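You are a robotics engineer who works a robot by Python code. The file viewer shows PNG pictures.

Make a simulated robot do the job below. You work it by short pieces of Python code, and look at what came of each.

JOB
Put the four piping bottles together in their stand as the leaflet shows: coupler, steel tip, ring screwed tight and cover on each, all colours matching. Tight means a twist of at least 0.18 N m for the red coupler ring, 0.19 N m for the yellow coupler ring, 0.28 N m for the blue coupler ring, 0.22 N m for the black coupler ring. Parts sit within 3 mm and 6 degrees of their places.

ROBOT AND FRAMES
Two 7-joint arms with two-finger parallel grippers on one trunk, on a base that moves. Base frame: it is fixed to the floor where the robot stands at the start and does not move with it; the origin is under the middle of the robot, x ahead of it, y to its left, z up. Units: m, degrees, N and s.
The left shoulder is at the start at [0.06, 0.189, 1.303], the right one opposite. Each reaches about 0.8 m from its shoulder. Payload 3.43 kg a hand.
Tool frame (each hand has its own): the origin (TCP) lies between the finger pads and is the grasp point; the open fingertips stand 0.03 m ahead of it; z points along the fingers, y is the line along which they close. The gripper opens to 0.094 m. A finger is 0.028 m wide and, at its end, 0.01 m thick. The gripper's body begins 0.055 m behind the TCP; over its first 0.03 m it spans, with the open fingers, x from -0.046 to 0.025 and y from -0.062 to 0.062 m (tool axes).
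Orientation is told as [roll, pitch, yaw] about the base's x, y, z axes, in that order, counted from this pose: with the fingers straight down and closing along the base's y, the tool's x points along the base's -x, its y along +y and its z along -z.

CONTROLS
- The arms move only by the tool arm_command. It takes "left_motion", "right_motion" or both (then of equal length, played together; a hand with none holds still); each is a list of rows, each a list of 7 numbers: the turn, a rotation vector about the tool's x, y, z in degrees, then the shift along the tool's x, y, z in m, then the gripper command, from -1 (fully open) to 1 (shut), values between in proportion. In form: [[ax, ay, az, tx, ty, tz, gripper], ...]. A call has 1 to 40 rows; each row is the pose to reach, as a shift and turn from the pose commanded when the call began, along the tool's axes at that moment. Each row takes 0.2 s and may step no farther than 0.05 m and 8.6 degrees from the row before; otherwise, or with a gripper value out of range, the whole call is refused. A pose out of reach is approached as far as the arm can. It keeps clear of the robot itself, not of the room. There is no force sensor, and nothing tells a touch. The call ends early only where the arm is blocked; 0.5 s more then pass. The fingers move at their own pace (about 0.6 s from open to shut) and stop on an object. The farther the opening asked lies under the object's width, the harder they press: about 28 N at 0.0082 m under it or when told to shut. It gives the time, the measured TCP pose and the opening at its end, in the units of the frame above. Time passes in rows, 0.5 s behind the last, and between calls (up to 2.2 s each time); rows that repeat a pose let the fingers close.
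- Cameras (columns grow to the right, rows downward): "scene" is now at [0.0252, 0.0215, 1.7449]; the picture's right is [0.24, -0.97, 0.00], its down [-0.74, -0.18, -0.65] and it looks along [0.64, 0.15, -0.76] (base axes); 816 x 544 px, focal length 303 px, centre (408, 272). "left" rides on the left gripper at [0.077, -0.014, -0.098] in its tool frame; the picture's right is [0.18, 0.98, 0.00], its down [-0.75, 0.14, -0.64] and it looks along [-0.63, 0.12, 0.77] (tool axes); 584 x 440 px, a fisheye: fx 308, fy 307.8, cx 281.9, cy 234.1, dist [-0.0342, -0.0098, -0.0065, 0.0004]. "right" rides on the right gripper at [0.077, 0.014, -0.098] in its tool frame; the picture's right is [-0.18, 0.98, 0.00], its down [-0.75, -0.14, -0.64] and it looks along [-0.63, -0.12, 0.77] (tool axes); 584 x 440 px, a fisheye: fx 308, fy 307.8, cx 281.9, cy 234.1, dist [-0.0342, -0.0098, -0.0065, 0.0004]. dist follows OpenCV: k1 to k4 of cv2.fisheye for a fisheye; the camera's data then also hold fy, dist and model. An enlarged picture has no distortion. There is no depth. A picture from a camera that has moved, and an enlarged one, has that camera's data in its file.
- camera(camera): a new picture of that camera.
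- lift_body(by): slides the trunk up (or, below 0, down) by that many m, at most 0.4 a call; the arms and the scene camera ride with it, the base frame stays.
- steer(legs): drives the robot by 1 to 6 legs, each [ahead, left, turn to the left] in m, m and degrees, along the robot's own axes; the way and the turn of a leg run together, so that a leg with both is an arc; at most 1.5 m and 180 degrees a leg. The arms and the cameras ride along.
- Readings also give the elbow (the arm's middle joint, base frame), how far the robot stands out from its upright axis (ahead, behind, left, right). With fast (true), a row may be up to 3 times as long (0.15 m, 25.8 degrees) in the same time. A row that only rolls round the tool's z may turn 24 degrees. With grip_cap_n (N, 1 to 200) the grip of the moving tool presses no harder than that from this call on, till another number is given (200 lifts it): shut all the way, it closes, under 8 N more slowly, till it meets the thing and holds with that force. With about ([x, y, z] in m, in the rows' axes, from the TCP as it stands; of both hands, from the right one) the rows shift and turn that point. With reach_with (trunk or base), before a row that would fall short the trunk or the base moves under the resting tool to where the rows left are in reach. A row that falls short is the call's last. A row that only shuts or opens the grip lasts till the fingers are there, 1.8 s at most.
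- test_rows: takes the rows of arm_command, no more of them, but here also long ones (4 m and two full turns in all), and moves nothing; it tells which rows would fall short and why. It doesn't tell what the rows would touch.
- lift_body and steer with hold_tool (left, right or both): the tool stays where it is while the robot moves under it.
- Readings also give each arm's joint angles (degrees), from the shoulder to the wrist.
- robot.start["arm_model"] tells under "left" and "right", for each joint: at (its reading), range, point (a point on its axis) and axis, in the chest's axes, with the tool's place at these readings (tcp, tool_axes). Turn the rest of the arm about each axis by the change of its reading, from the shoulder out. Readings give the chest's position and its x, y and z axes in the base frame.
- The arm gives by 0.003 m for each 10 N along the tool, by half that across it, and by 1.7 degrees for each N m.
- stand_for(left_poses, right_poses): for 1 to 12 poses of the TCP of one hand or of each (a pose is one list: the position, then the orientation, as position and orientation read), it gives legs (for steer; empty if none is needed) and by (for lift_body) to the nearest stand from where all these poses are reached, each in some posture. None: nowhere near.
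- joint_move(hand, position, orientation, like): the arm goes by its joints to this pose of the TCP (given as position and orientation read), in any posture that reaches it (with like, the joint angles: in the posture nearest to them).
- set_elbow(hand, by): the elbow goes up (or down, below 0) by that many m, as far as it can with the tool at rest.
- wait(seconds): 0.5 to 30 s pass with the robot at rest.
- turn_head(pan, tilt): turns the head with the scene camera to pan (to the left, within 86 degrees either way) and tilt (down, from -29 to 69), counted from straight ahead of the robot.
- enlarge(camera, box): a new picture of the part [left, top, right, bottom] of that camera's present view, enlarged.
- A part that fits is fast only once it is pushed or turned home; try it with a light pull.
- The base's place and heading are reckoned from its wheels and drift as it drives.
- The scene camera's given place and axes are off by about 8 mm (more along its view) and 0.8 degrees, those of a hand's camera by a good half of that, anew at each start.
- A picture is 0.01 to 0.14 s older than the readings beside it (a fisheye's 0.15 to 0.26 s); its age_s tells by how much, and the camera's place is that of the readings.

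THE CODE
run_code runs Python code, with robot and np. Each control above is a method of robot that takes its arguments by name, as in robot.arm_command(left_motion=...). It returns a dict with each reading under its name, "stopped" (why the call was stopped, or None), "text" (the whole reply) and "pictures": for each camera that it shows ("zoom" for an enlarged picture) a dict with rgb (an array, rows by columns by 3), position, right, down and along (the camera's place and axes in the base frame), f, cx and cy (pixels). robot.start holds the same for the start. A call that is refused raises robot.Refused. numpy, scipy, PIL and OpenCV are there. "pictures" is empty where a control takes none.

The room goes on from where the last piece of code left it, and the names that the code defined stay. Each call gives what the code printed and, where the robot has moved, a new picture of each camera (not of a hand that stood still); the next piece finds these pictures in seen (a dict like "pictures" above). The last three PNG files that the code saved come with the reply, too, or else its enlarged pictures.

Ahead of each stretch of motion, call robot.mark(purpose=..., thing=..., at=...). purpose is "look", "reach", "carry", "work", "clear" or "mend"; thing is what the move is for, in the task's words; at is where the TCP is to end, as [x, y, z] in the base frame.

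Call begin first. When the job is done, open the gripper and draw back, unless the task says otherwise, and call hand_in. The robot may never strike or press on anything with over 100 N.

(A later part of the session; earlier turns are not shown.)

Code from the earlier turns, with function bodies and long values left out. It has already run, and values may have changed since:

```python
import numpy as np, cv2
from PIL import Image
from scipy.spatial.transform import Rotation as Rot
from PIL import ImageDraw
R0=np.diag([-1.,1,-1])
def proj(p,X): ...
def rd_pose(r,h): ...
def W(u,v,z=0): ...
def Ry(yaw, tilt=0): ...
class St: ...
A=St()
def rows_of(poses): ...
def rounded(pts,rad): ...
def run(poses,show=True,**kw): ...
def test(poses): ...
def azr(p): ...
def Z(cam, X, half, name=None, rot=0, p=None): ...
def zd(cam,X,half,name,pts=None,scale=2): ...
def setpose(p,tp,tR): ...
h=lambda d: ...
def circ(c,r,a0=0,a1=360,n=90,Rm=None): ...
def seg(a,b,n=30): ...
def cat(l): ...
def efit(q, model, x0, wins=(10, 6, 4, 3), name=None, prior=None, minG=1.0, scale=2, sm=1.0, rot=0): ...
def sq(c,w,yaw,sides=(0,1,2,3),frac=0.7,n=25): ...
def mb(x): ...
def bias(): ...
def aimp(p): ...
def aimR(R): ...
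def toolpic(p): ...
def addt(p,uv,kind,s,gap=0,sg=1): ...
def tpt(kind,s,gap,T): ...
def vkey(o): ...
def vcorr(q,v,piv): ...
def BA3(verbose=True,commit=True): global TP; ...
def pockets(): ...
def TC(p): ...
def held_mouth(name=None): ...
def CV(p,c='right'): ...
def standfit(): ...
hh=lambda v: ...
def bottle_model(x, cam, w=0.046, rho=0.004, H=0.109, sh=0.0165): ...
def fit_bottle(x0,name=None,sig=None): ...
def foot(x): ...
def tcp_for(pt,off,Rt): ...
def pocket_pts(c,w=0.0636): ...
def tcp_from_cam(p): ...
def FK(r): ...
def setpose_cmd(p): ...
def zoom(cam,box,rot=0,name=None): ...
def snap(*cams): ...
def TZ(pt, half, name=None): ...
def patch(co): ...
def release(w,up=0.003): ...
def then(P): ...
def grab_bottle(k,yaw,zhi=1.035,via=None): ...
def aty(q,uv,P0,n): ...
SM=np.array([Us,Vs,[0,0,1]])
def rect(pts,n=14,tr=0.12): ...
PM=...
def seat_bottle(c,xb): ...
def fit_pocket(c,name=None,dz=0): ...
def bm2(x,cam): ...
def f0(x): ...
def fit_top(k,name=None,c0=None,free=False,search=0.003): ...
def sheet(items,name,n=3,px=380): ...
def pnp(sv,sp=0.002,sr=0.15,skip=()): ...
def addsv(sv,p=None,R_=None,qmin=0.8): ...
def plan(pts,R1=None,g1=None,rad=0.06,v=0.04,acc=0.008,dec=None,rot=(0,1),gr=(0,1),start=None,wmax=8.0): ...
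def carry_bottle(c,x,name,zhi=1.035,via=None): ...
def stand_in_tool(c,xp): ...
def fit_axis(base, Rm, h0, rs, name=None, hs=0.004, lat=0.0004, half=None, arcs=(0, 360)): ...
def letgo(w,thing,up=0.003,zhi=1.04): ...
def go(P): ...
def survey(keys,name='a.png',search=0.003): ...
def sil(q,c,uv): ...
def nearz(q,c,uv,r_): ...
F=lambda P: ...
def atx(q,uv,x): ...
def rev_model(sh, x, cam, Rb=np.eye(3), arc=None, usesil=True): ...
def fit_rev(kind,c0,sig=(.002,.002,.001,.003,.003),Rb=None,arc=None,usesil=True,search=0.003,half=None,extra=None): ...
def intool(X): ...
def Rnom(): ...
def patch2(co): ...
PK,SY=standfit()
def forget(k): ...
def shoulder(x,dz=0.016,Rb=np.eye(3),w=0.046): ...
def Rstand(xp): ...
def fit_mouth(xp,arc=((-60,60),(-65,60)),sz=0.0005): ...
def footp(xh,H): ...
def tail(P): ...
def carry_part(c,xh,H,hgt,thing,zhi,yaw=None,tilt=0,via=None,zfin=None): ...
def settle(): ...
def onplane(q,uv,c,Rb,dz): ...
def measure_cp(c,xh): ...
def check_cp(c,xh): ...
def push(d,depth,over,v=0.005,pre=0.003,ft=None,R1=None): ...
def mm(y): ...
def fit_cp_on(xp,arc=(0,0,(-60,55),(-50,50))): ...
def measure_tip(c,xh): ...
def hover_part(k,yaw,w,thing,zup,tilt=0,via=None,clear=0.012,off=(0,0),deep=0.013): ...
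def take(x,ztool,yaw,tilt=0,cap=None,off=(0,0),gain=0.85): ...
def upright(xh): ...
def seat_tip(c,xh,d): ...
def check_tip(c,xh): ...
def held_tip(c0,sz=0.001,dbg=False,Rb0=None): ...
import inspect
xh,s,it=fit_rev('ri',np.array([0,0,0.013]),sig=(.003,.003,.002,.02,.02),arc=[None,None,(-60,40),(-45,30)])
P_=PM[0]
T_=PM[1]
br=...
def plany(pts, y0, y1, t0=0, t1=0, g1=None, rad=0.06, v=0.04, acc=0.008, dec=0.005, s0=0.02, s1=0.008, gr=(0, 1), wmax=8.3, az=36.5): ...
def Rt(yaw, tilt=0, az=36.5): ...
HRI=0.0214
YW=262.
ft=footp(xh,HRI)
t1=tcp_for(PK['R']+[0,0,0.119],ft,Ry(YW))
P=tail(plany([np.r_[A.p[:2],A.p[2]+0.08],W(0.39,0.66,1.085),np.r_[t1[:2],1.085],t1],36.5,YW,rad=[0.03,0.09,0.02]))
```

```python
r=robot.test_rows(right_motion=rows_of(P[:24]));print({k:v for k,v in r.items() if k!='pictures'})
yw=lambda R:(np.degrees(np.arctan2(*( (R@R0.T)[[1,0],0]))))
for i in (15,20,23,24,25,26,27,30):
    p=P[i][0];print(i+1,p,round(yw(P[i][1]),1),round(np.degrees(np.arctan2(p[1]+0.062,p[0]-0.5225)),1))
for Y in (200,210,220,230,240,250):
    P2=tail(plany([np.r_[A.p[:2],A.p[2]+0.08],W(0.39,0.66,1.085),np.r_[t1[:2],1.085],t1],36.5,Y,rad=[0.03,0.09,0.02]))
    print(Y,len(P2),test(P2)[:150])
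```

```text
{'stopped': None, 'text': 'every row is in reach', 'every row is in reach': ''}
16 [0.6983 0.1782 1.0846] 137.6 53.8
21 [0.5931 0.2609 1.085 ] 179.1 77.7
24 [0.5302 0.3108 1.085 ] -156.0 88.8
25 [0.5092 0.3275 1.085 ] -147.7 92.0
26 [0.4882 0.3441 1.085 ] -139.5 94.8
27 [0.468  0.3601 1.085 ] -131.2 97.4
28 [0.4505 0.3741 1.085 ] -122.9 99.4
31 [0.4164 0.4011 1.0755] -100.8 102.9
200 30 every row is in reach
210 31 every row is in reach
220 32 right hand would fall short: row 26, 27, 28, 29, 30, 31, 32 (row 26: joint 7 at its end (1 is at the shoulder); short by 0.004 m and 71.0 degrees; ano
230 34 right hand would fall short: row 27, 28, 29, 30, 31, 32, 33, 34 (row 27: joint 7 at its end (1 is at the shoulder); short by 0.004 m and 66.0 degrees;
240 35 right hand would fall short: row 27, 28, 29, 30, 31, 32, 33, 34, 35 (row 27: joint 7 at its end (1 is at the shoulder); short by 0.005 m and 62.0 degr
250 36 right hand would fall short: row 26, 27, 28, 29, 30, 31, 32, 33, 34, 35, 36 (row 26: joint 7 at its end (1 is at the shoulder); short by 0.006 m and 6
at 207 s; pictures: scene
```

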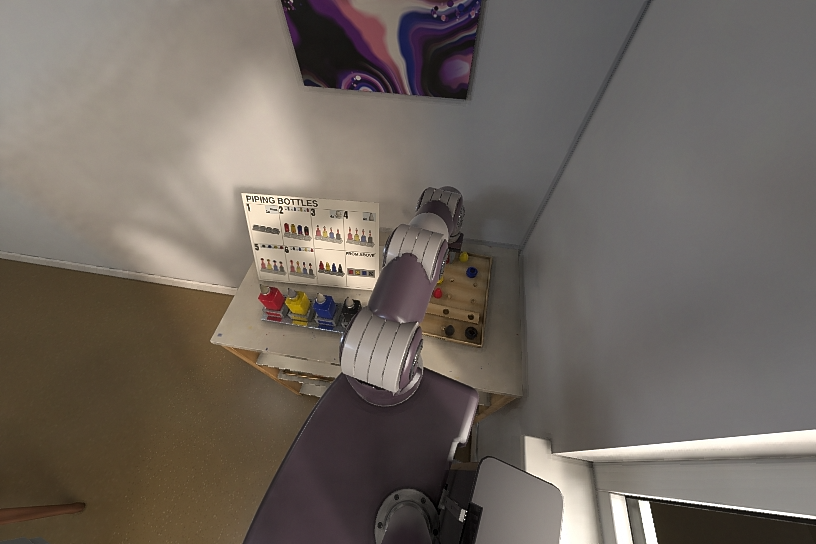

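```python
def rows_of(poses):
    out=[];prev=np.zeros(3)
    for p,R,g in poses:
        rv=Rot.from_matrix(A.R.T@R).as_rotvec(degrees=True);n=np.linalg.norm(rv)
        if n>1e-6: rv=min((rv*(1+k*360/n) for k in(-1,0,1)),key=lambda v:np.linalg.norm(v-prev))
        prev=rv;out.append([*map(float,rv),*map(float,A.R.T@(np.array(p)-A.p)),float(g)])
    return out
for Y in (250,258,262,266):
    P2=tail(plany([np.r_[A.p[:2],A.p[2]+0.08],W(0.39,0.66,1.085),np.r_[t1[:2],1.085],t1],36.5,Y,rad=[0.03,0.09,0.02]))
    print(Y,len(P2),test(P2)[:250])
print(np.array(rows_of(P))[[0,1,2,3,4,5,24,25,26,30,31,32,33,34,35,36]].round(3))
```

```text
250 36 every row is in reach
258 37 every row is in reach
262 37 every row is in reach
266 39 every row is in reach
[[  -0.       0.      -0.      -0.       0.      -0.004    1.   ]
 [  -0.       0.      -0.      -0.       0.      -0.013    1.   ]
 [  -0.       0.      -0.      -0.       0.      -0.027    1.   ]
 [   0.      -0.      -3.316   -0.       0.      -0.047    1.   ]
 [   0.      -0.      -9.949    0.004    0.001   -0.072    1.   ]
 [   0.      -0.     -18.239    0.021    0.007   -0.091    1.   ]
 [  -0.      -0.    -175.757    0.281    0.371   -0.185    1.   ]
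 [   0.       0.    -184.048    0.288    0.397   -0.185    1.   ]
 [   0.       0.    -192.338    0.295    0.422   -0.185    1.   ]
 [   0.       0.    -222.737    0.312    0.486   -0.176    1.   ]
 [   0.       0.    -225.5      0.312    0.488   -0.167    1.   ]
 [   0.       0.    -225.5      0.312    0.488   -0.161    1.   ]
 [   0.       0.    -225.5      0.312    0.488   -0.16     1.   ]
 [   0.       0.    -225.5      0.312    0.488   -0.159    1.   ]
 [   0.       0.    -225.5      0.312    0.488   -0.159    1.   ]
 [   0.       0.    -225.5      0.312    0.488   -0.159    1.   ]]
at 207 s; pictures: scene
```

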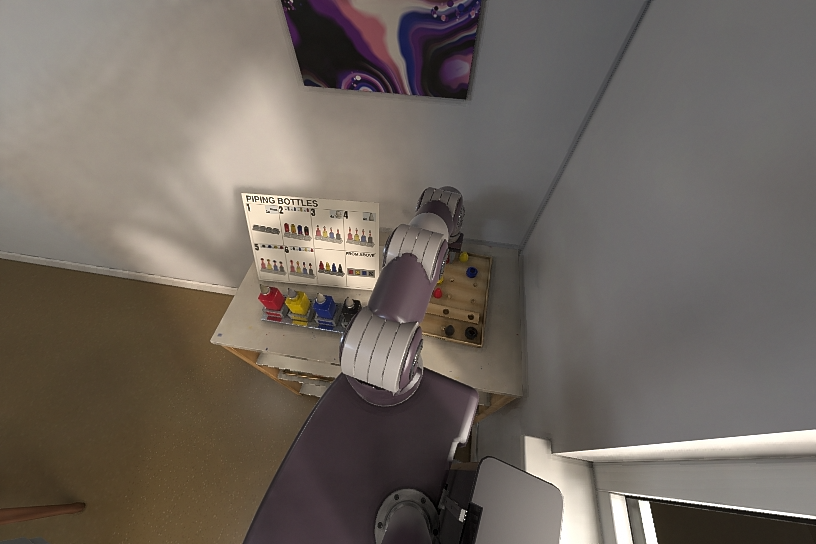

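```python
robot.mark(purpose='carry',thing='red coupler ring onto the red bottle',at=[float(t1[0]),float(t1[1]),1.01])
go(P);settle()
print([l for l in A.r['text'].split('\n') if 'allow' in l or 'chest pos' in l])
z=TZ([0,0,0.055],75,'a.png')
```

```text
t 214.6 cmd [0.4148 0.4024 1.0587] err mm [ 2.0895 -1.8709  1.1765] rot [ 0.27 -0.24 -0.  ] gap 0.0367 J [14.3, 47.2, 21.2, 73.2, -0.4, 38.1, -158.9] stop None
["right joints allow a turn about the tool's z of: [330.0, -10.0]", 'chest position: [0.3783, -0.1983, 1.3231]']
at 215 s; pictures: scene, right, a.png
```

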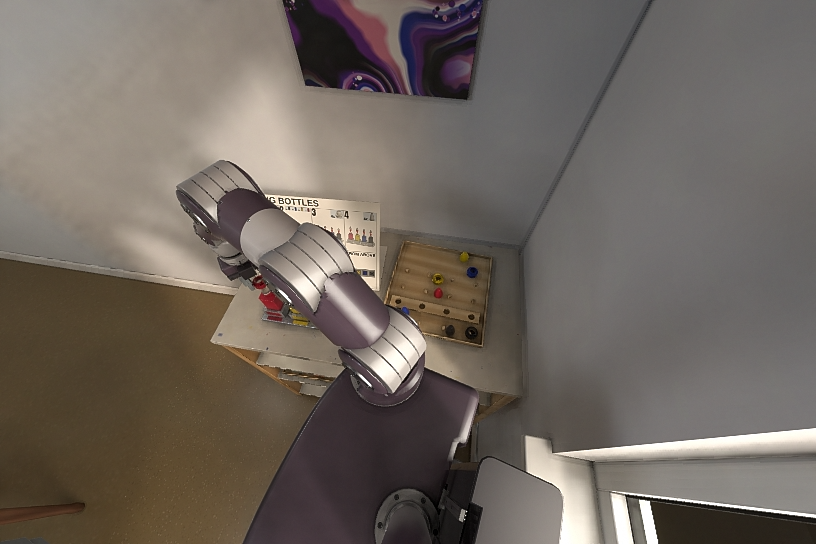

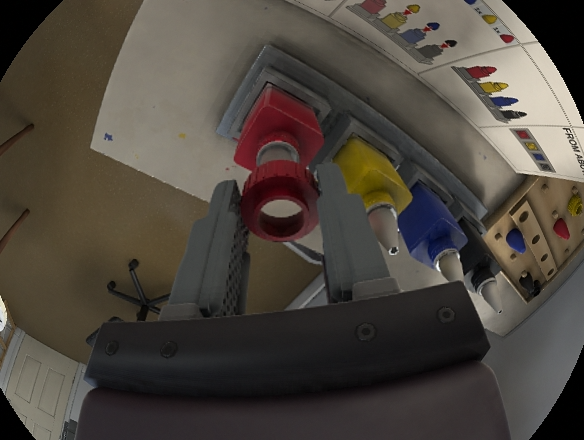

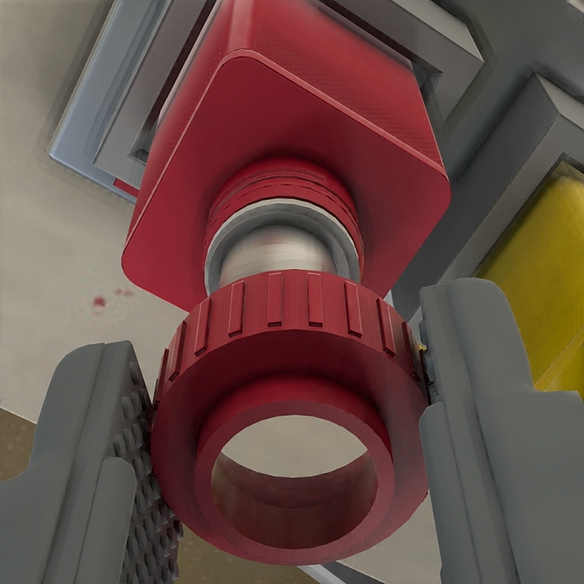

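```python
def occl(P,cam,xr):
    # True where the held ring or the fingers hide the tool-frame points P
    hid=np.zeros(len(P),bool)
    for zz in (xr[2]+0.0057,xr[2]+0.0135,xr[2]+HRI):
        t=(zz-cam[2])/(P[:,2]-cam[2]);Q=cam+(P-cam)*t[:,None]
        hid|=(t<1)&(np.hypot(Q[:,0]-xr[0],Q[:,1]-xr[1])<0.0197)
    g=A.gap/2-0.001
    for zz in (0.0,0.01,0.02,0.0307):
        t=(zz-cam[2])/(P[:,2]-cam[2]);Q=cam+(P-cam)*t[:,None]
        hid|=(t<1)&(np.abs(Q[:,0])<0.0155)&(np.abs(Q[:,1])>g)&(np.abs(Q[:,1])<g+0.016)
    return hid
HS=0.0607;WS=0.046
def fit_bottle(c,xr,half=75,name='a.png',zs=0.002,ts=0.003,flange=True,dz=0):
    Rts=A.R.T@SM.T   # stand axes (z up) in the tool frame
    c0=intool(PK[c]+[0,0,HS])+[0,0,dz]
    z=TZ(c0+Rts@[0,0,0.02],half);q=TC(z);cam=q['position'];cl=Rts.T@(cam-c0);a0=np.degrees(np.arctan2(cl[1],cl[0]))
    h=WS/2;e=0.017
    l=[seg([h,-e,0],[h,e,0],30),seg([-h,-e,0],[-h,e,0],30),seg([-e,h,0],[e,h,0],30),seg([-e,-h,0],[e,-h,0],30)]
    P,T=cat(l)
    # hidden by the neck
    keep=np.ones(len(P),bool)
    for zz in (0.004,0.01,0.018,0.03):
        t=(zz-cl[2])/(P[:,2]-cl[2]);Q=cl+(P-cl)*t[:,None];keep&=np.hypot(Q[:,0],Q[:,1])>0.014
    P,T=P[keep],T[keep]
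    if flange: P,T=cat([(P,T),circ([0,0,0.0161],0.013,a0-55,a0+55,40),circ([0,0,0.0181],0.013,a0-75,a0+75,40)])
    k=~occl(P@Rts.T+c0,cam,xr);P,T=P[k],T[k]
    def m(x):
        Rm=Rot.from_rotvec(x[3:]).as_matrix()@Rts;return P@Rm.T+x[:3],T@Rm.T
    x0=np.r_[c0,0,0,0];best=None
    for d_ in ([0,0],[.002,0],[-.002,0],[0,.002],[0,-.002]):
        x,s=efit(q,m,x0+np.r_[d_,0,0,0,0],wins=(10,6,4,3,2),prior=lambda x:(x-x0)/np.r_[.003,.003,zs,ts,ts,.03]*2,minG=0.6)
        if best is None or s>best[1]: best=(x,s)
        if s>0.9: break
    x,s=best
    if name: sheet([(q,m(x)[0][::2])],name,n=1,px=584)
    print('shoulder in tool',x[:3]*1000,'vs model',(x[:3]-c0)*1000,'rot',np.degrees(x[3:]),round(s,2),len(P))
    return x,s
xh,s,it=fit_rev('ri',np.array([0,0,0.012]),sig=(.003,.003,.002,.02,.02),arc=[None,None,(-60,40),(-45,30)])
print(xh*1000,s)
xb,s=fit_bottle('R',xh)
xb2,s=fit_bottle('R',xh,name=None,flange=False)
```

```text
[-0.5884  0.0511 12.1756 -2.5519  9.1037] 0.9574468085106382
shoulder in tool [-0.7006 -1.4604 89.1042] vs model [-0.1697 -1.649  -2.5621] rot [-0.4738  1.7654 -0.3057] 0.93 164
shoulder in tool [-0.2852 -0.904  89.8371] vs model [ 0.2457 -1.0926 -1.8291] rot [ 0.0128 -0.0022 -0.1828] 0.94 84
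at 215 s; pictures: a.png
```

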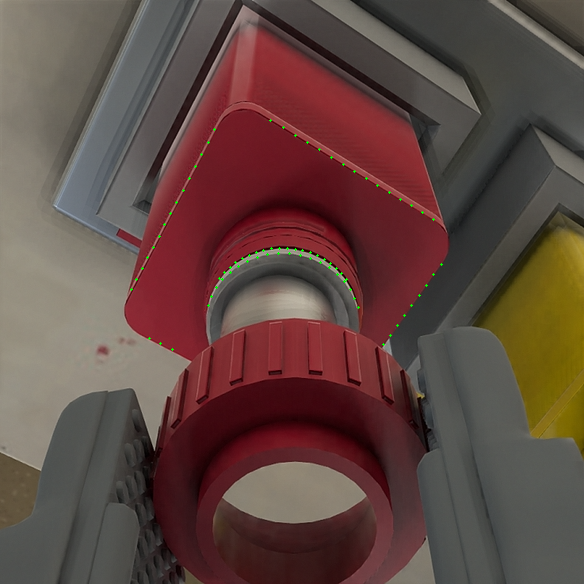

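```python
z=TZ([0.003,-0.001,0.074],30);q=TC(z)
Rts=A.R.T@SM.T
c0=xb2[:3];cl=Rts.T@(q['position']-c0);a0=np.degrees(np.arctan2(cl[1],cl[0]))
P_,T_=cat([circ([0,0,0.0161],0.013,a0-75,a0+75,20),circ([0,0,0.0181],0.013,a0-85,a0+85,20),circ([0,0,0.0],0.0127,a0-75,a0+75,20),circ([0,0,0.0191],0.01173,a0-85,a0+85,20)])
I=Image.fromarray(q['rgb']).resize((1168,1168),Image.BICUBIC);d_=ImageDraw.Draw(I)
for u in (proj(q,P_@Rts.T+c0)+.5)*2-.5: d_.ellipse([u[0]-2,u[1]-2,u[0]+2,u[1]+2],fill=(0,255,0))
I.save('a.png')
```

```text
at 215 s; pictures: a.png
```

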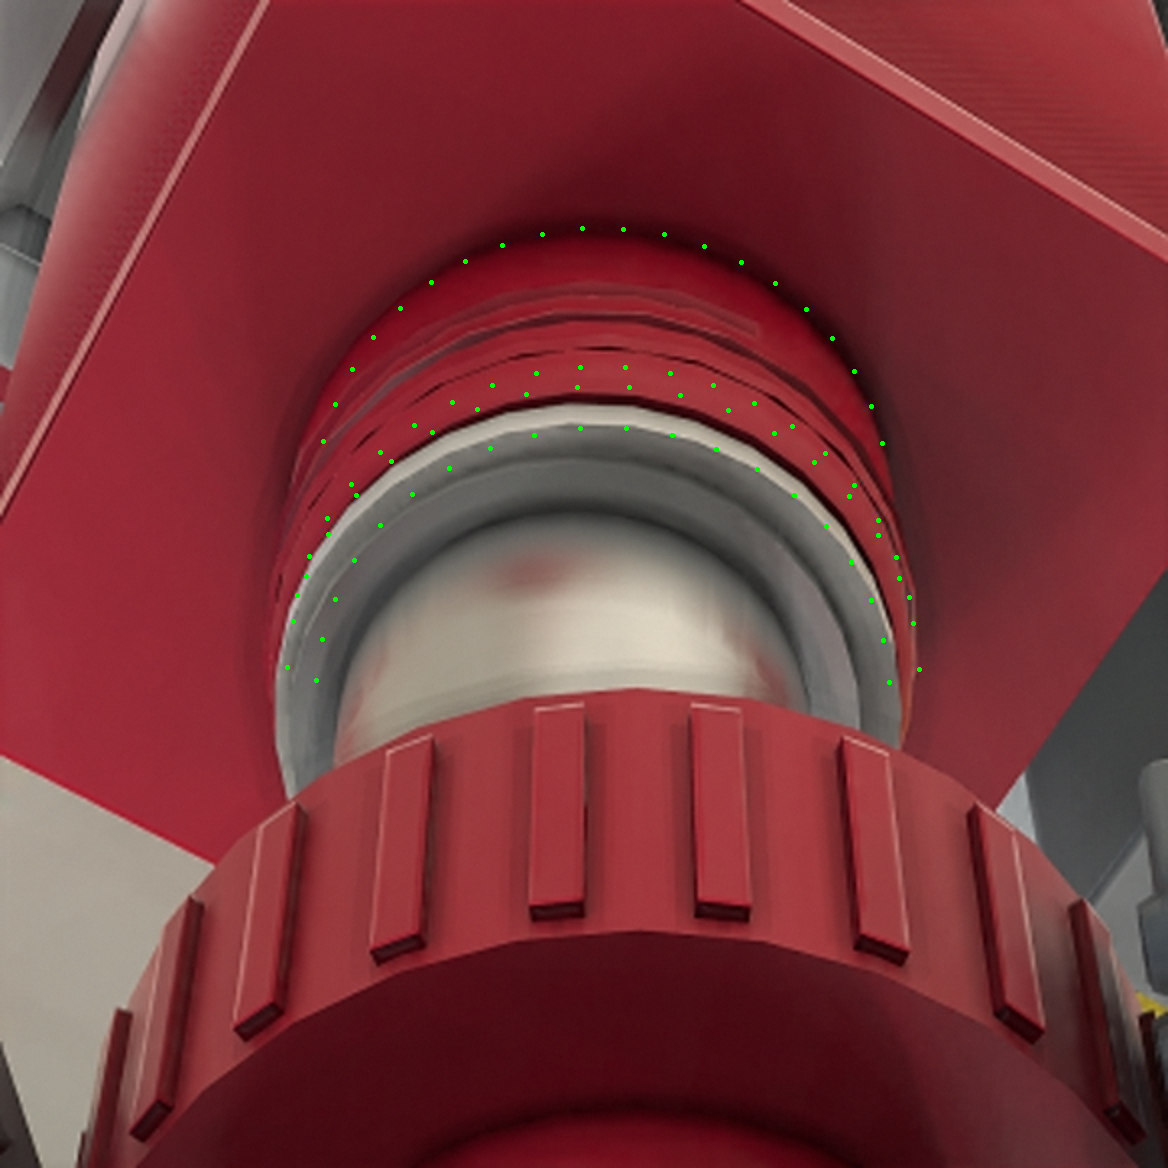

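```python
def fit_fl(q,c0,sz,name=None,xr=None):
    cam=q['position'];a0=np.degrees(np.arctan2(*(cam-c0)[[1,0]]))
    P,T=cat([circ([0,0,0.002],0.013,a0-45,a0+45,30),circ([0,0,0],0.013,a0-88,a0+88,60),circ([0,0,-0.001],0.01173,a0-85,a0+85,40)])
    k=~occl(P+c0,cam,xr);P,T=P[k],T[k]
    x,s=efit(q,lambda x:(P+x,T),c0,wins=(6,4,3,2),prior=lambda x:(x-c0)/np.array([.003,.003,sz])*2,minG=0.4,name=name)
    print('flange',x*1000,round(s,2));return x
for zz in (0.0705,0.0735):
    c0=np.array([-0.0019-(zz-0.0717)*0.46,-0.0016,zz]);fit_fl(q,c0,0.003,'a.png',xh)
print('model flange',intool(PK['R']+[0,0,0.0788])*1000)
its=[]
for c in 'YBK':
    c0=intool(PK[c]+[0,0,0.113]);x_,s,it=fit_rev('tt',c0,sig=(.003,.003,.0005,.001,.001),search=0.005,half=25);its.append(it)
    print(c,(x_[:3]-c0)*1000,s)
sheet(its,'b.png')
```

```text
flange [-1.9002 -1.8887 72.3569] 0.78
flange [-1.9995 -1.9085 72.6092] 0.8
model flange [-0.5309  0.1886 73.5663]
Y [-0.3389 -2.6701 -0.072 ] 1.0
B [ 3.2395  3.5961 -0.024 ] 0.3833333333333333
K [-1.9663  0.516   0.0225] 0.75
at 215 s; pictures: a.png, b.png
```

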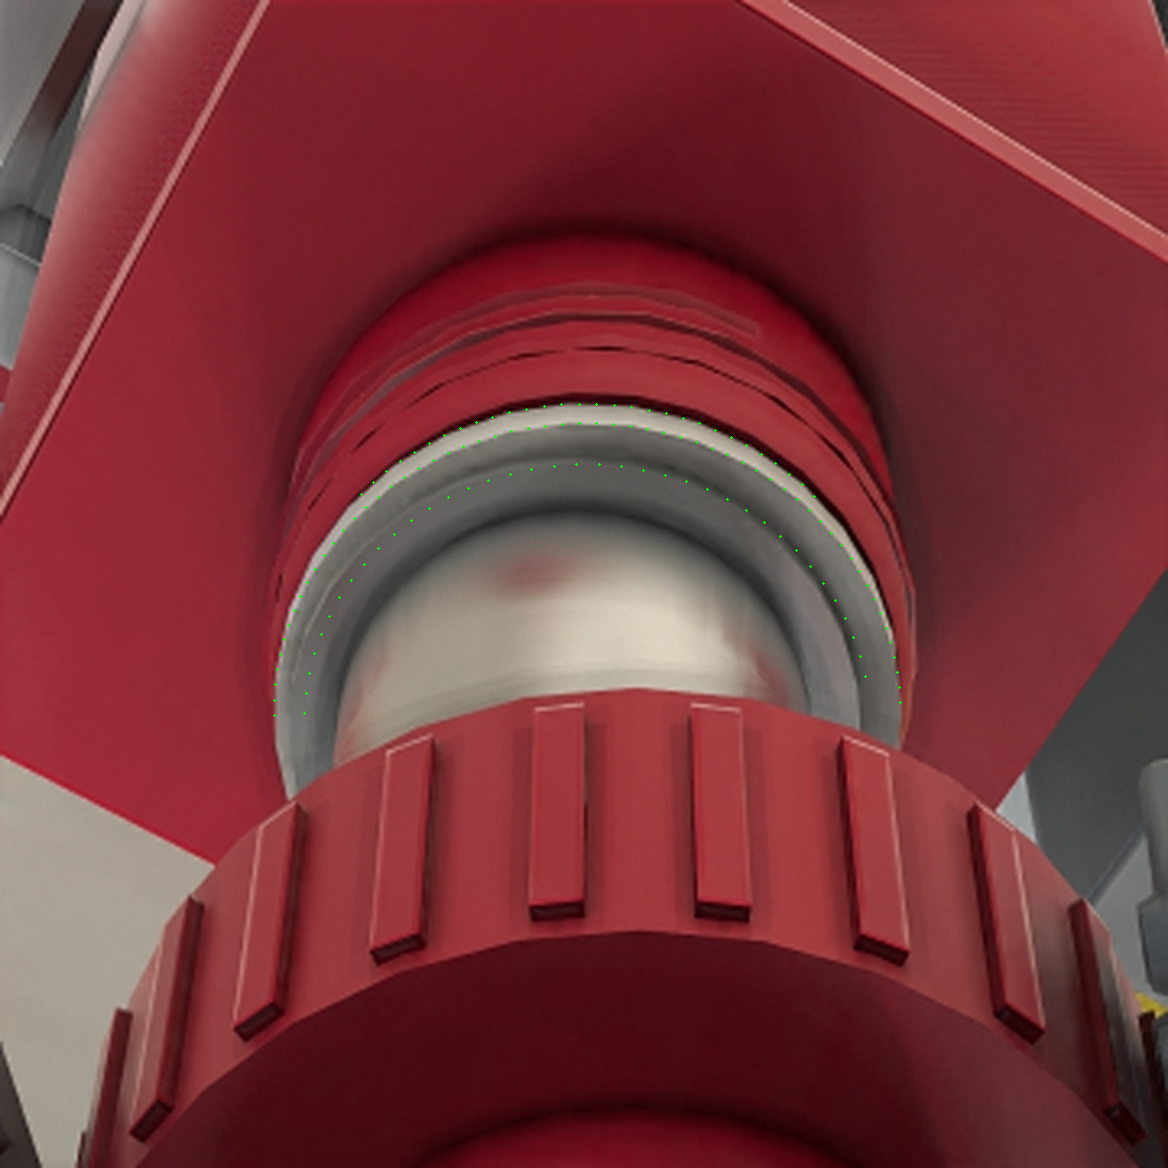

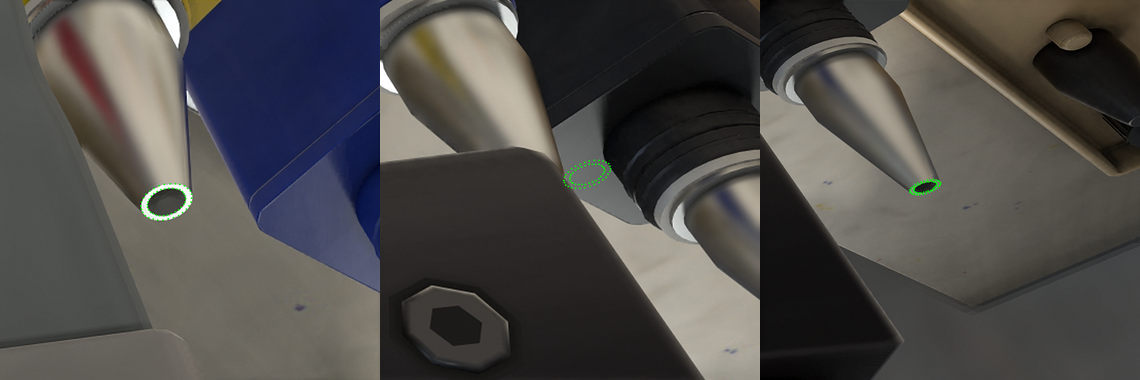

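```python
dw=A.R@np.array([-0.0009,-0.0016,0])
p0=A.p+np.r_[dw[:2],0]
P=plan([p0+[0,0,-0.012],p0+[0,0,-0.048]],v=0.009,acc=0.003,dec=0.002,rad=0.004)
print(len(P));go(P)
xh,s,it=fit_rev('ri',np.array([0,0,0.012]),sig=(.003,.003,.002,.02,.02),arc=[(-120,120),(-90,90),(-60,40),(-45,30)])
print(xh*1000,s)
xb,s=fit_bottle('R',xh,flange=False,half=85,dz=-0.0015)
print('ring bottom over shoulder',(xb[2]-xh[2]-HRI)*1000)
z=TZ([0,0,0.015],55,'b.png')
```

```text
9
t 217.1 cmd [0.4131 0.4017 1.0107] err mm [0.5992 0.2976 8.0765] rot [ 0.45 -0.37 -0.  ] gap 0.0362 J [14.0, 53.4, 21.8, 69.4, -0.7, 35.0, -158.3] stop None
[-0.9113 -0.0097 12.7231 -5.4805 15.1535] 0.9819277108433735
shoulder in tool [ 1.0896  0.7951 42.2095] vs model [ 0.7205 -0.9936  0.0432] rot [ 0.0012  0.0023 -0.1175] 1.0 47
ring bottom over shoulder 8.086383775959373
at 217 s; pictures: scene, right, a.png, b.png
```

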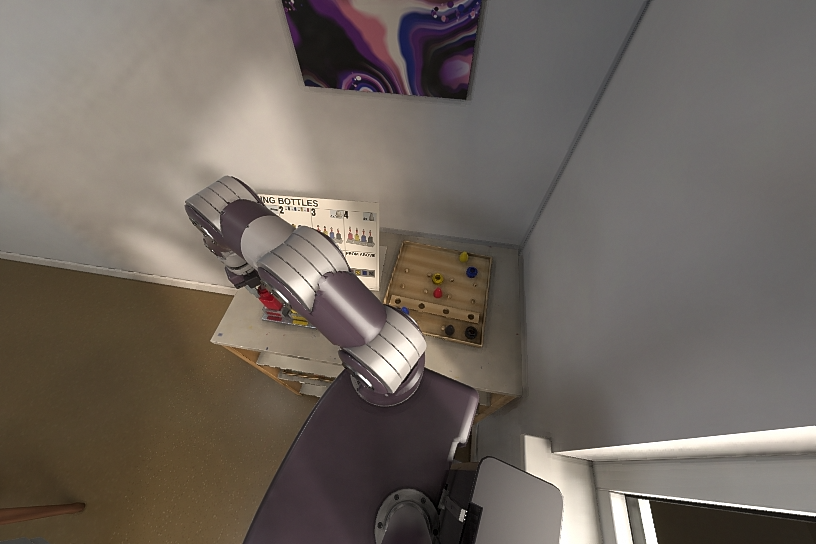

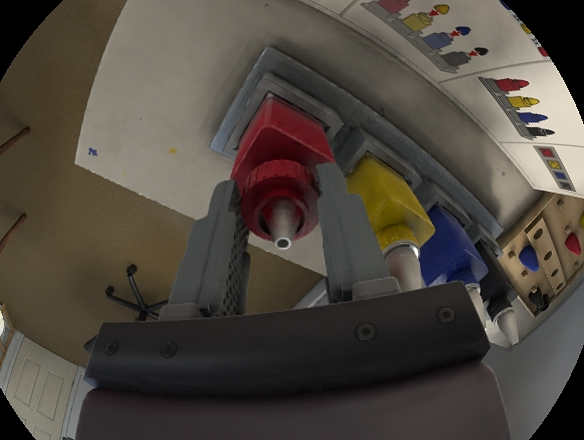

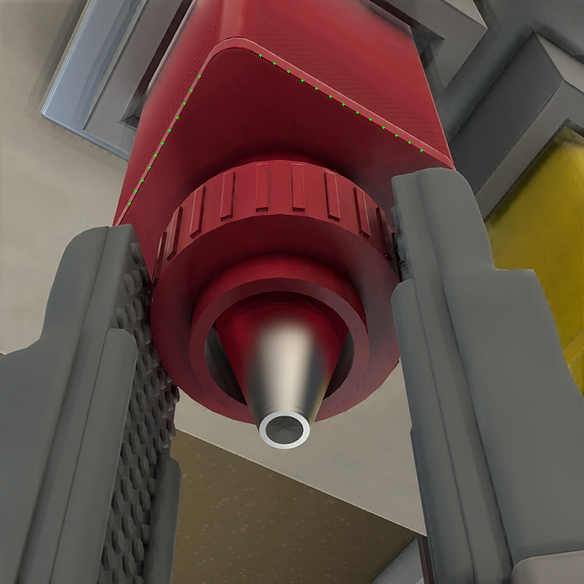

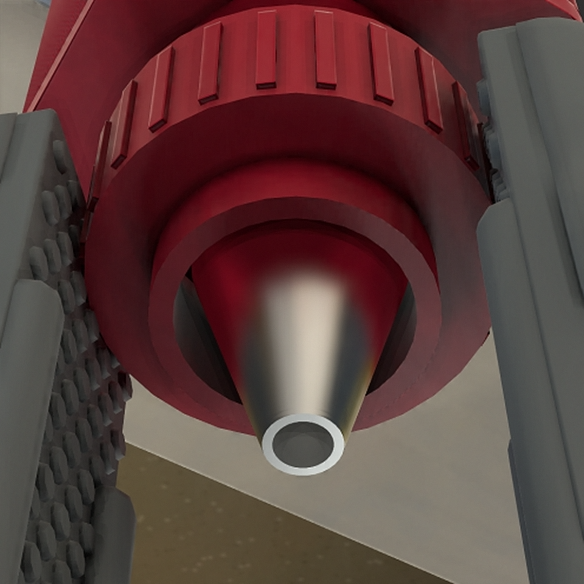

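```python
def ring_state(xr0=None,z0=-0.003,name='a.png'):
    xr,s,it=fit_rev('ri',np.array([0,0,0.012]) if xr0 is None else xr0[:3],sig=(.003,.003,.002,.02,.02),arc=[(-120,120),(-90,90),(-60,40),(-45,30)])
    best=None
    for zz in (z0,z0-0.004,z0+0.004):
        xt,s2,it2=fit_rev('tt',np.array([xr[0],xr[1],zz]),sig=(.01,.01,.01,.001,.001),search=0.003,half=22)
        if best is None or s2>best[1]: best=(xt,s2,it2)
    xt,s2,it2=best
    cam=it2[0]['position'];d_=xt[:3]-cam;t=(xr[0]-cam[0])/d_[0];xc=cam+d_*t
    print('ring',(xr*1000).round(2),round(s,2),'tip',(xt[:3]*1000).round(2),round(s2,2),'out by size',round((xr[2]-xt[2])*1000,2),'out if centred',round((xr[2]-xc[2])*1000,2),'dy',round((xc[1]-xr[1])*1000,2))
    if name: sheet([it,it2],name,n=2,px=584)
    return xr,xt
xr,xt=ring_state()
print(A.r['text'])
```

```text
ring [-0.89 -0.01 12.69 -5.76 15.1 ] 0.98 tip [-2.19  0.35 -2.08] 1.0 out by size 14.77 out if centred 16.29 dy 0.59
clock: 217.1
left_position: [-0.1396, 0.0898, 1.1095]
left_orientation: [-0.1, 0.2, 117.1]
left_finger_gap: 0.0941
left_joint angles: [17.8, 39.4, 19.4, 80.5, 0.1, 40.8, -17.9]
left_elbow: [0.0048, -0.0535, 1.498]
right_position: [0.4137, 0.402, 1.0188]
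right_orientation: [0.3, 0.5, -98.0]
right_finger_gap: 0.0362
right_joint angles: [14.0, 53.4, 21.8, 69.4, -0.7, 35.0, -158.3]
right_elbow: [0.4572, 0.2181, 1.4238]
right joints allow a turn about the tool's z of: [330.0, -10.0]
trunk travel left (down, up): [-0.897, 0.093]
robot x, y, heading: [0.3797, -0.2016, 117.0]
stands out: [0.602, 0.256, 0.391, 0.385]
chest position: [0.3807, -0.2004, 1.323]
chest axes: [[-0.4556, 0.8902, -0.0005], [-0.8902, -0.4556, -0.0005], [-0.0007, 0.0002, 1.0]]
head pan, tilt: [-66.9, 58.0]
at 217 s; pictures: a.png
```

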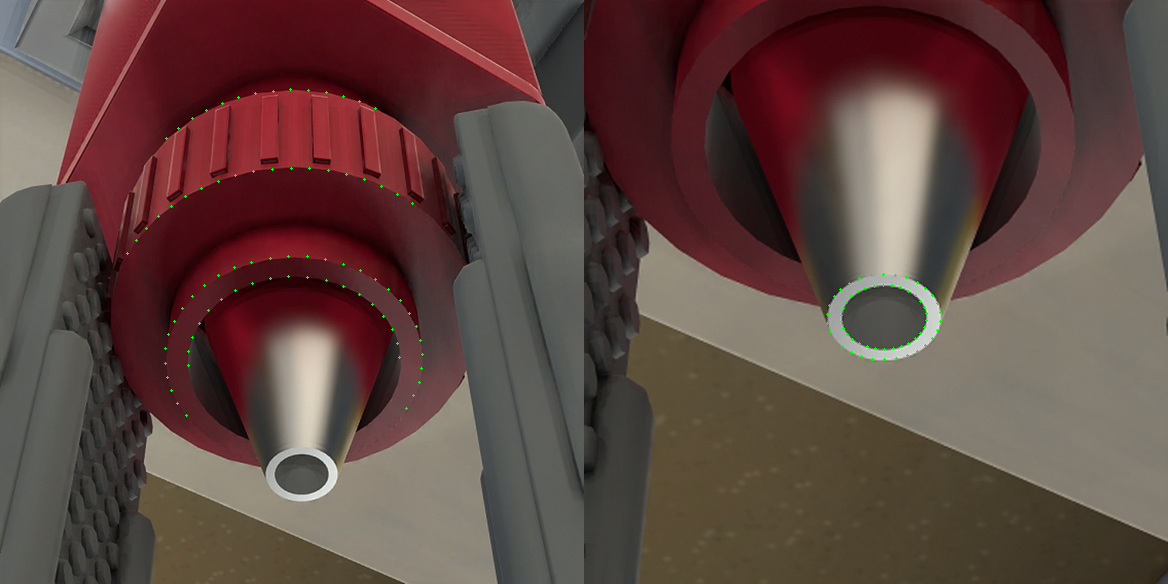

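```python
for dz in (0.004,0.0055,0.007):
    xb,s=fit_bottle('R',xr,flange=False,half=95,dz=dz,zs=0.0003)
print(xr*1000, footp(xr,HRI)*1000)
z=TZ([0.015,0,0.036],28,'b.png')
snap('scene');z=Z('scene',PK['R']+[0,0,0.08],22,'c.png')
```

```text
shoulder in tool [ 0.2839  1.0297 47.6655] vs model [-0.0852 -0.7589 -0.0008] rot [ 0.0008  0.0019 -0.0826] 1.0 53
shoulder in tool [-0.1772  0.8883 49.1644] vs model [-0.5463 -0.9003 -0.0019] rot [ 0.0005  0.0015 -0.1013] 1.0 55
shoulder in tool [-0.6281  0.7109 50.6641] vs model [-0.9972 -1.0778 -0.0022] rot [ 0.0012  0.0029 -0.0935] 1.0 57
[-0.894  -0.0072 12.6949 -5.7613 15.0977] [-0.571   0.1161 34.0921]
at 217 s; pictures: a.png, b.png, c.png
```

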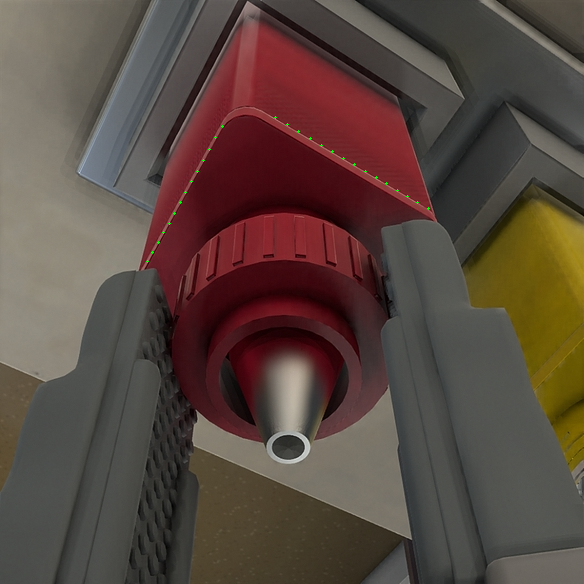

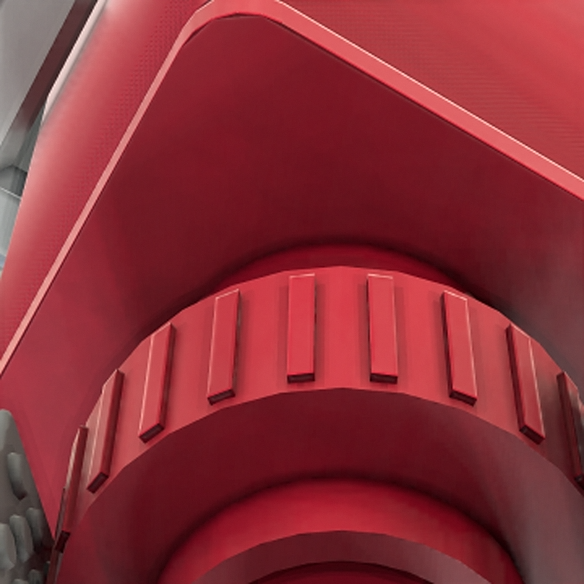

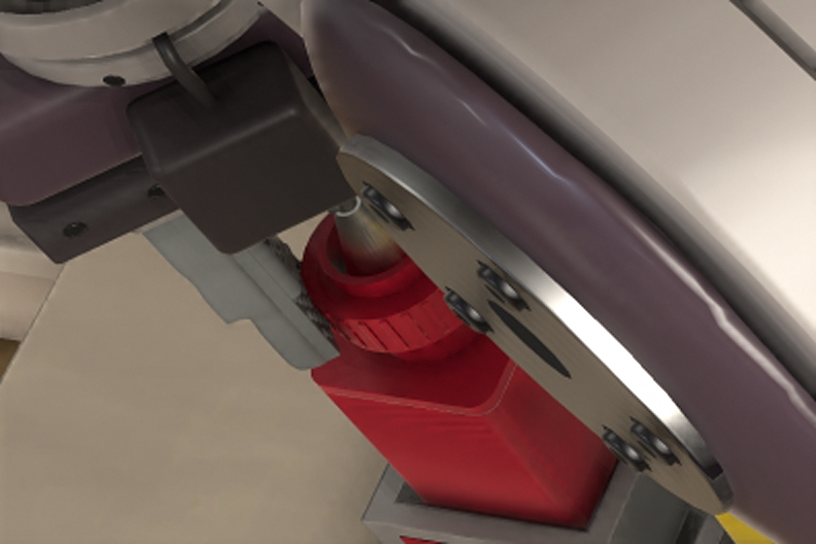

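```python
robot.mark(purpose='mend',thing='red coupler ring: centre it on the neck',at=[float(A.p[0]),float(A.p[1]),1.013])
dw=A.R@np.array([0.0003,0.0008,0]);dw[2]=0
p0=A.p.copy()
P=[(p0+[0,0,0.004],A.R,1),(p0+[0,0,0.0075],A.R,1),(p0+dw*0.5+[0,0,0.0085],A.R,1),(p0+dw+[0,0,0.0085],A.R,1),(p0+dw+[0,0,0.007],A.R,1),(p0+dw+[0,0,0.005],A.R,1),(p0+dw+[0,0,0.003],A.R,1)]
go(P)
xr,xt=ring_state(xr)
xb,s=fit_bottle('R',xr,flange=False,half=95,dz=(xt[2]+0.0523-intool(PK['R']+[0,0,HS])[2]),zs=0.0003,name='b.png')
```

```text
t 218.7 cmd [0.4139 0.4019 1.0137] err mm [-0.7348 -0.2881  4.6765] rot [ 0.2  -0.03  0.  ] gap 0.0369 J [14.2, 53.0, 22.0, 69.8, -0.1, 34.9, -158.9] stop None
ring [-0.83 -0.   12.55 -5.95 11.43] 0.98 tip [-2.15  0.35 -2.16] 1.0 out by size 14.71 out if centred 16.25 dy 0.59
shoulder in tool [-0.556   0.7724 50.142 ] vs model [-0.6251 -0.2163 -0.0017] rot [0.0006 0.0016 0.0186] 1.0 55
at 219 s; pictures: scene, a.png, b.png
```

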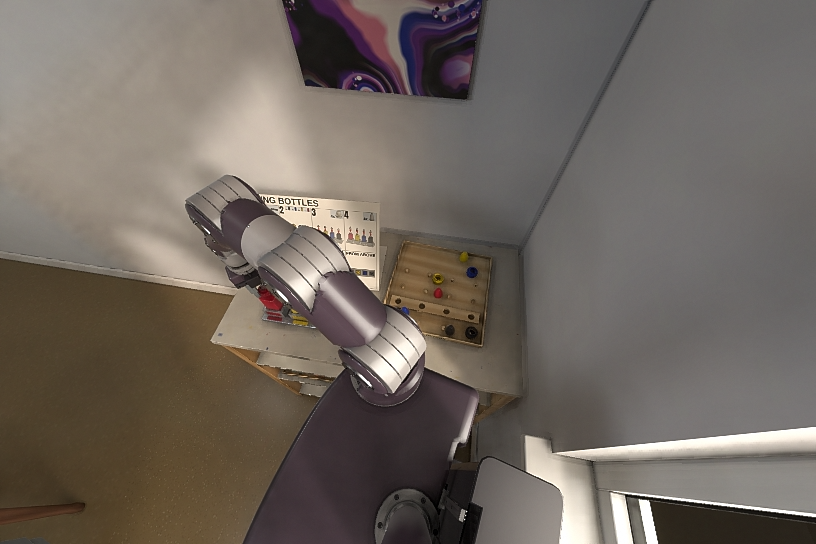

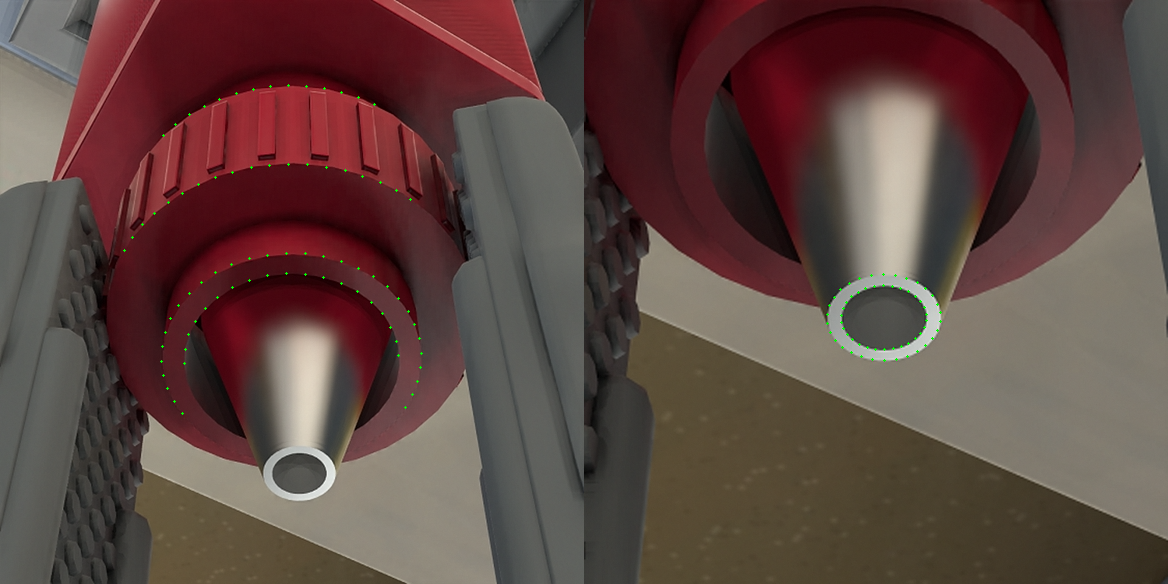

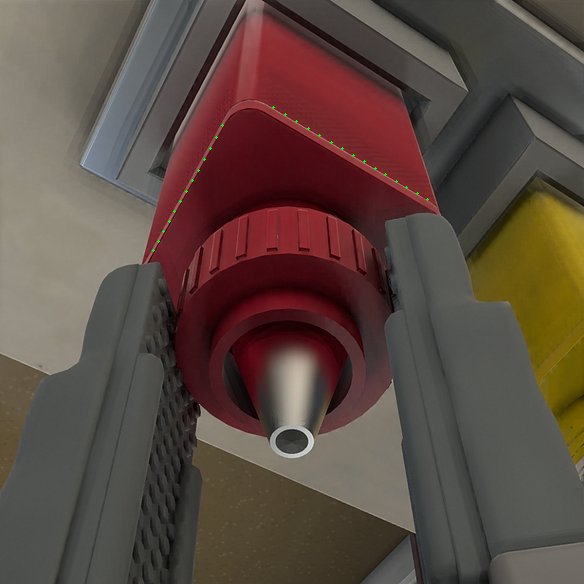

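```python
def screw(ang,pitch=0.0,step=16.,piv=(0,0),ramp=3,**kw):
    n=max(2,int(np.ceil(abs(ang)/step+ramp*0.6)));k=np.arange(n);ws=np.minimum(np.minimum((k+1)/2.,(n-k)/ramp),1);w=np.cumsum(ws)/ws.sum()
    pv=np.r_[piv,0];P=[]
    for a in w*ang:
        R=A.R@Rot.from_euler('z',a,degrees=True).as_matrix();P.append((A.p+A.R@pv-R@pv+[0,0,-pitch*a/360],R,A.g))
    t=test(P)
    if 'every row' not in t: print(t);raise RuntimeError('reach')
    run(P,**kw);snap()
robot.mark(purpose='work',thing='screw the red coupler ring tight',at=[float(x) for x in A.p])
try:
    screw(120,pitch=0.002,piv=(-0.0005,0))
except robot.Refused as e:
    print('refused',e);screw(120)
xr,xt=ring_state(xr)
```

```text
t 221.0 cmd [0.4143 0.4011 1.0131] err mm [0.8408 0.4148 5.0432] rot [ 0.24 -0.18  0.5 ] gap 0.0369 J [14.1, 52.6, 22.8, 69.7, -0.4, 34.6, -39.2] stop None
ring [-0.86 -0.03 12.55 -6.57 12.79] 0.99 tip [-1.21 -0.05 -2.93] 1.0 out by size 15.47 out if centred 15.88 dy 0.04
at 221 s; pictures: scene, right, a.png
```

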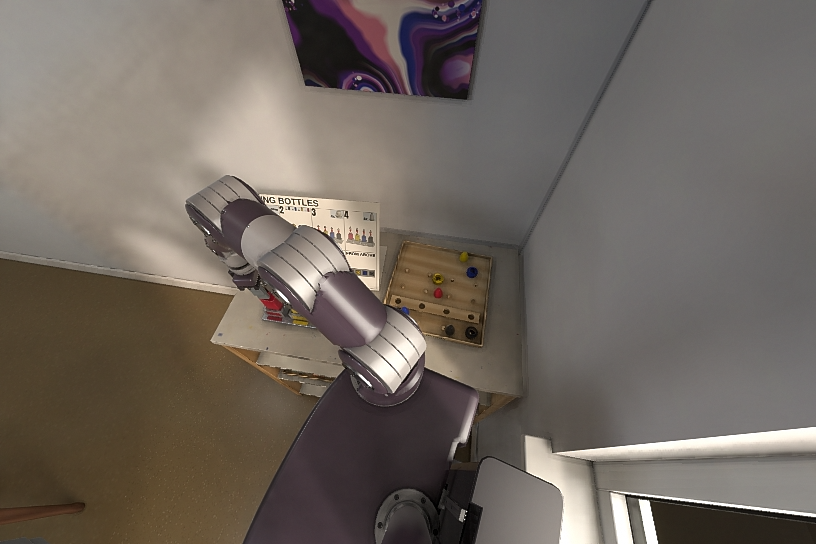

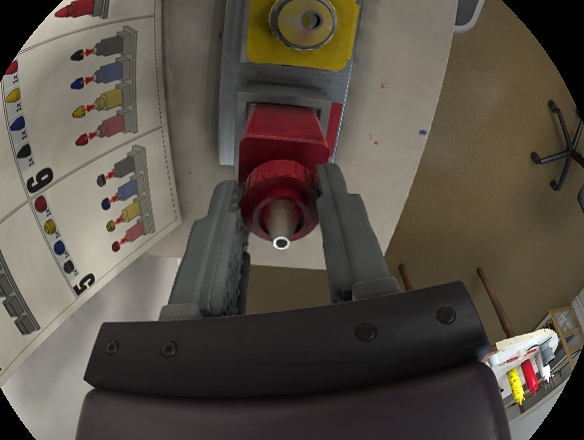

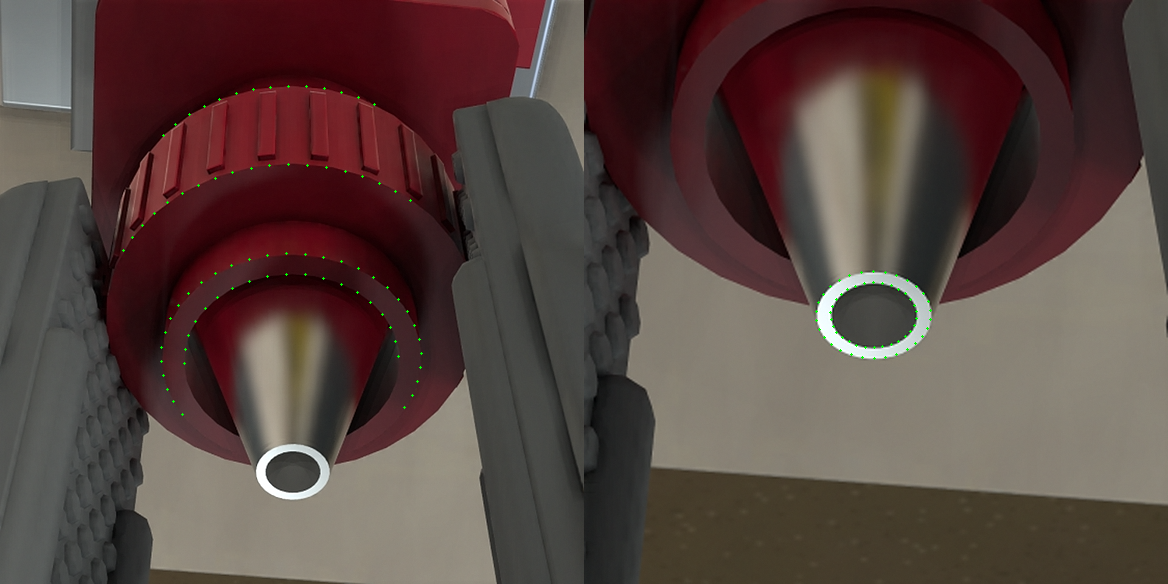

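```python
z=zoom('right',[55,15,155,115],90,'a.png')
z=zoom('right',[60,90,160,190],90,'b.png')
print(A.r['text'])
```

```text
clock: 221.0
left_position: [-0.1389, 0.0908, 1.1104]
left_orientation: [-0.1, 0.2, 117.1]
left_finger_gap: 0.0941
left_joint angles: [17.8, 39.3, 19.4, 80.6, 0.1, 40.8, -17.9]
left_elbow: [0.0068, -0.0558, 1.5002]
right_position: [0.4151, 0.4015, 1.0181]
right_orientation: [-0.3, 0.0, 142.5]
right_finger_gap: 0.0369
right_joint angles: [14.1, 52.6, 22.8, 69.7, -0.4, 34.6, -39.2]
right_elbow: [0.4577, 0.2181, 1.4254]
right joints allow a turn about the tool's z of: [210.0, -130.0]
trunk travel left (down, up): [-0.897, 0.093]
robot x, y, heading: [0.3797, -0.2016, 117.0]
stands out: [0.569, 0.256, 0.391, 0.359]
chest position: [0.3782, -0.2003, 1.3214]
chest axes: [[-0.4558, 0.8901, -0.0016], [-0.8901, -0.4558, -0.0005], [-0.0012, 0.0012, 1.0]]
head pan, tilt: [-66.9, 58.0]
at 221 s; pictures: a.png, b.png
```

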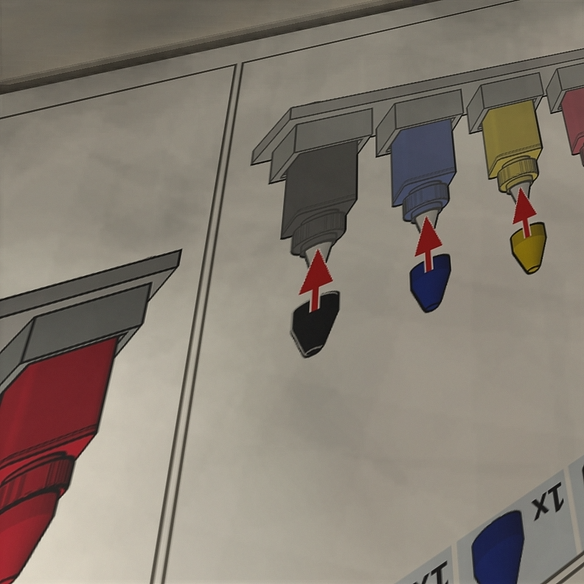

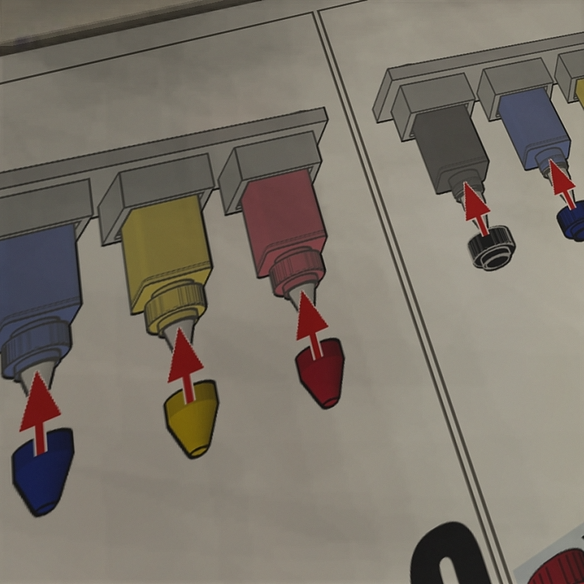

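```python
r=robot.wait(seconds=0.5)
mp,mR=rd_pose(r,'right');print((mp-A.p)*1000,Rot.from_matrix(mR@A.R.T).as_rotvec(degrees=True),r['right_joint angles'],r['clock'])
```

```text
[1.0408 0.4148 5.0432] [ 0.2982 -0.1051  0.2997] [14.2, 52.5, 22.8, 69.7, -0.3, 34.6, -39.2] 221.5
at 222 s; pictures: scene
```

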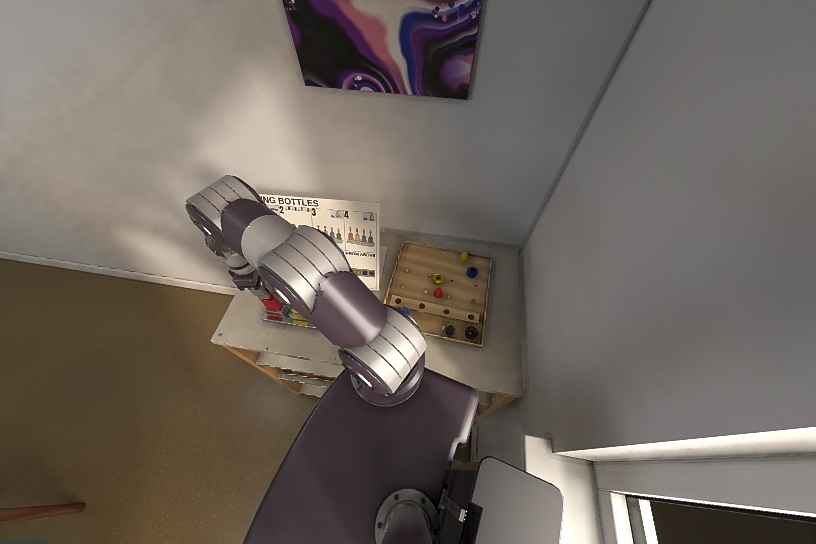

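```python
screw(204,pitch=-0.0015,piv=(-0.0005,0),step=20)
xr,xt=ring_state(xr,z0=-0.005)
print([l for l in A.r['text'].split('\n') if 'allow' in l])
```

```text
t 224.3 cmd [0.4136 0.4018 1.0139] err mm [-0.2305  0.2655  1.5932] rot [ 0.14 -0.04  0.2 ] gap 0.0369 J [14.1, 52.7, 23.4, 68.6, -0.2, 35.1, 164.9] stop None
ring [-0.84 -0.01 12.49 -5.23 12.88] 0.97 tip [-2.31 -0.08 -4.98] 0.95 out by size 17.47 out if centred 19.13 dy 0.2
["right joints allow a turn about the tool's z of: [0.0, -330.0]"]
at 224 s; pictures: scene, right, a.png
```

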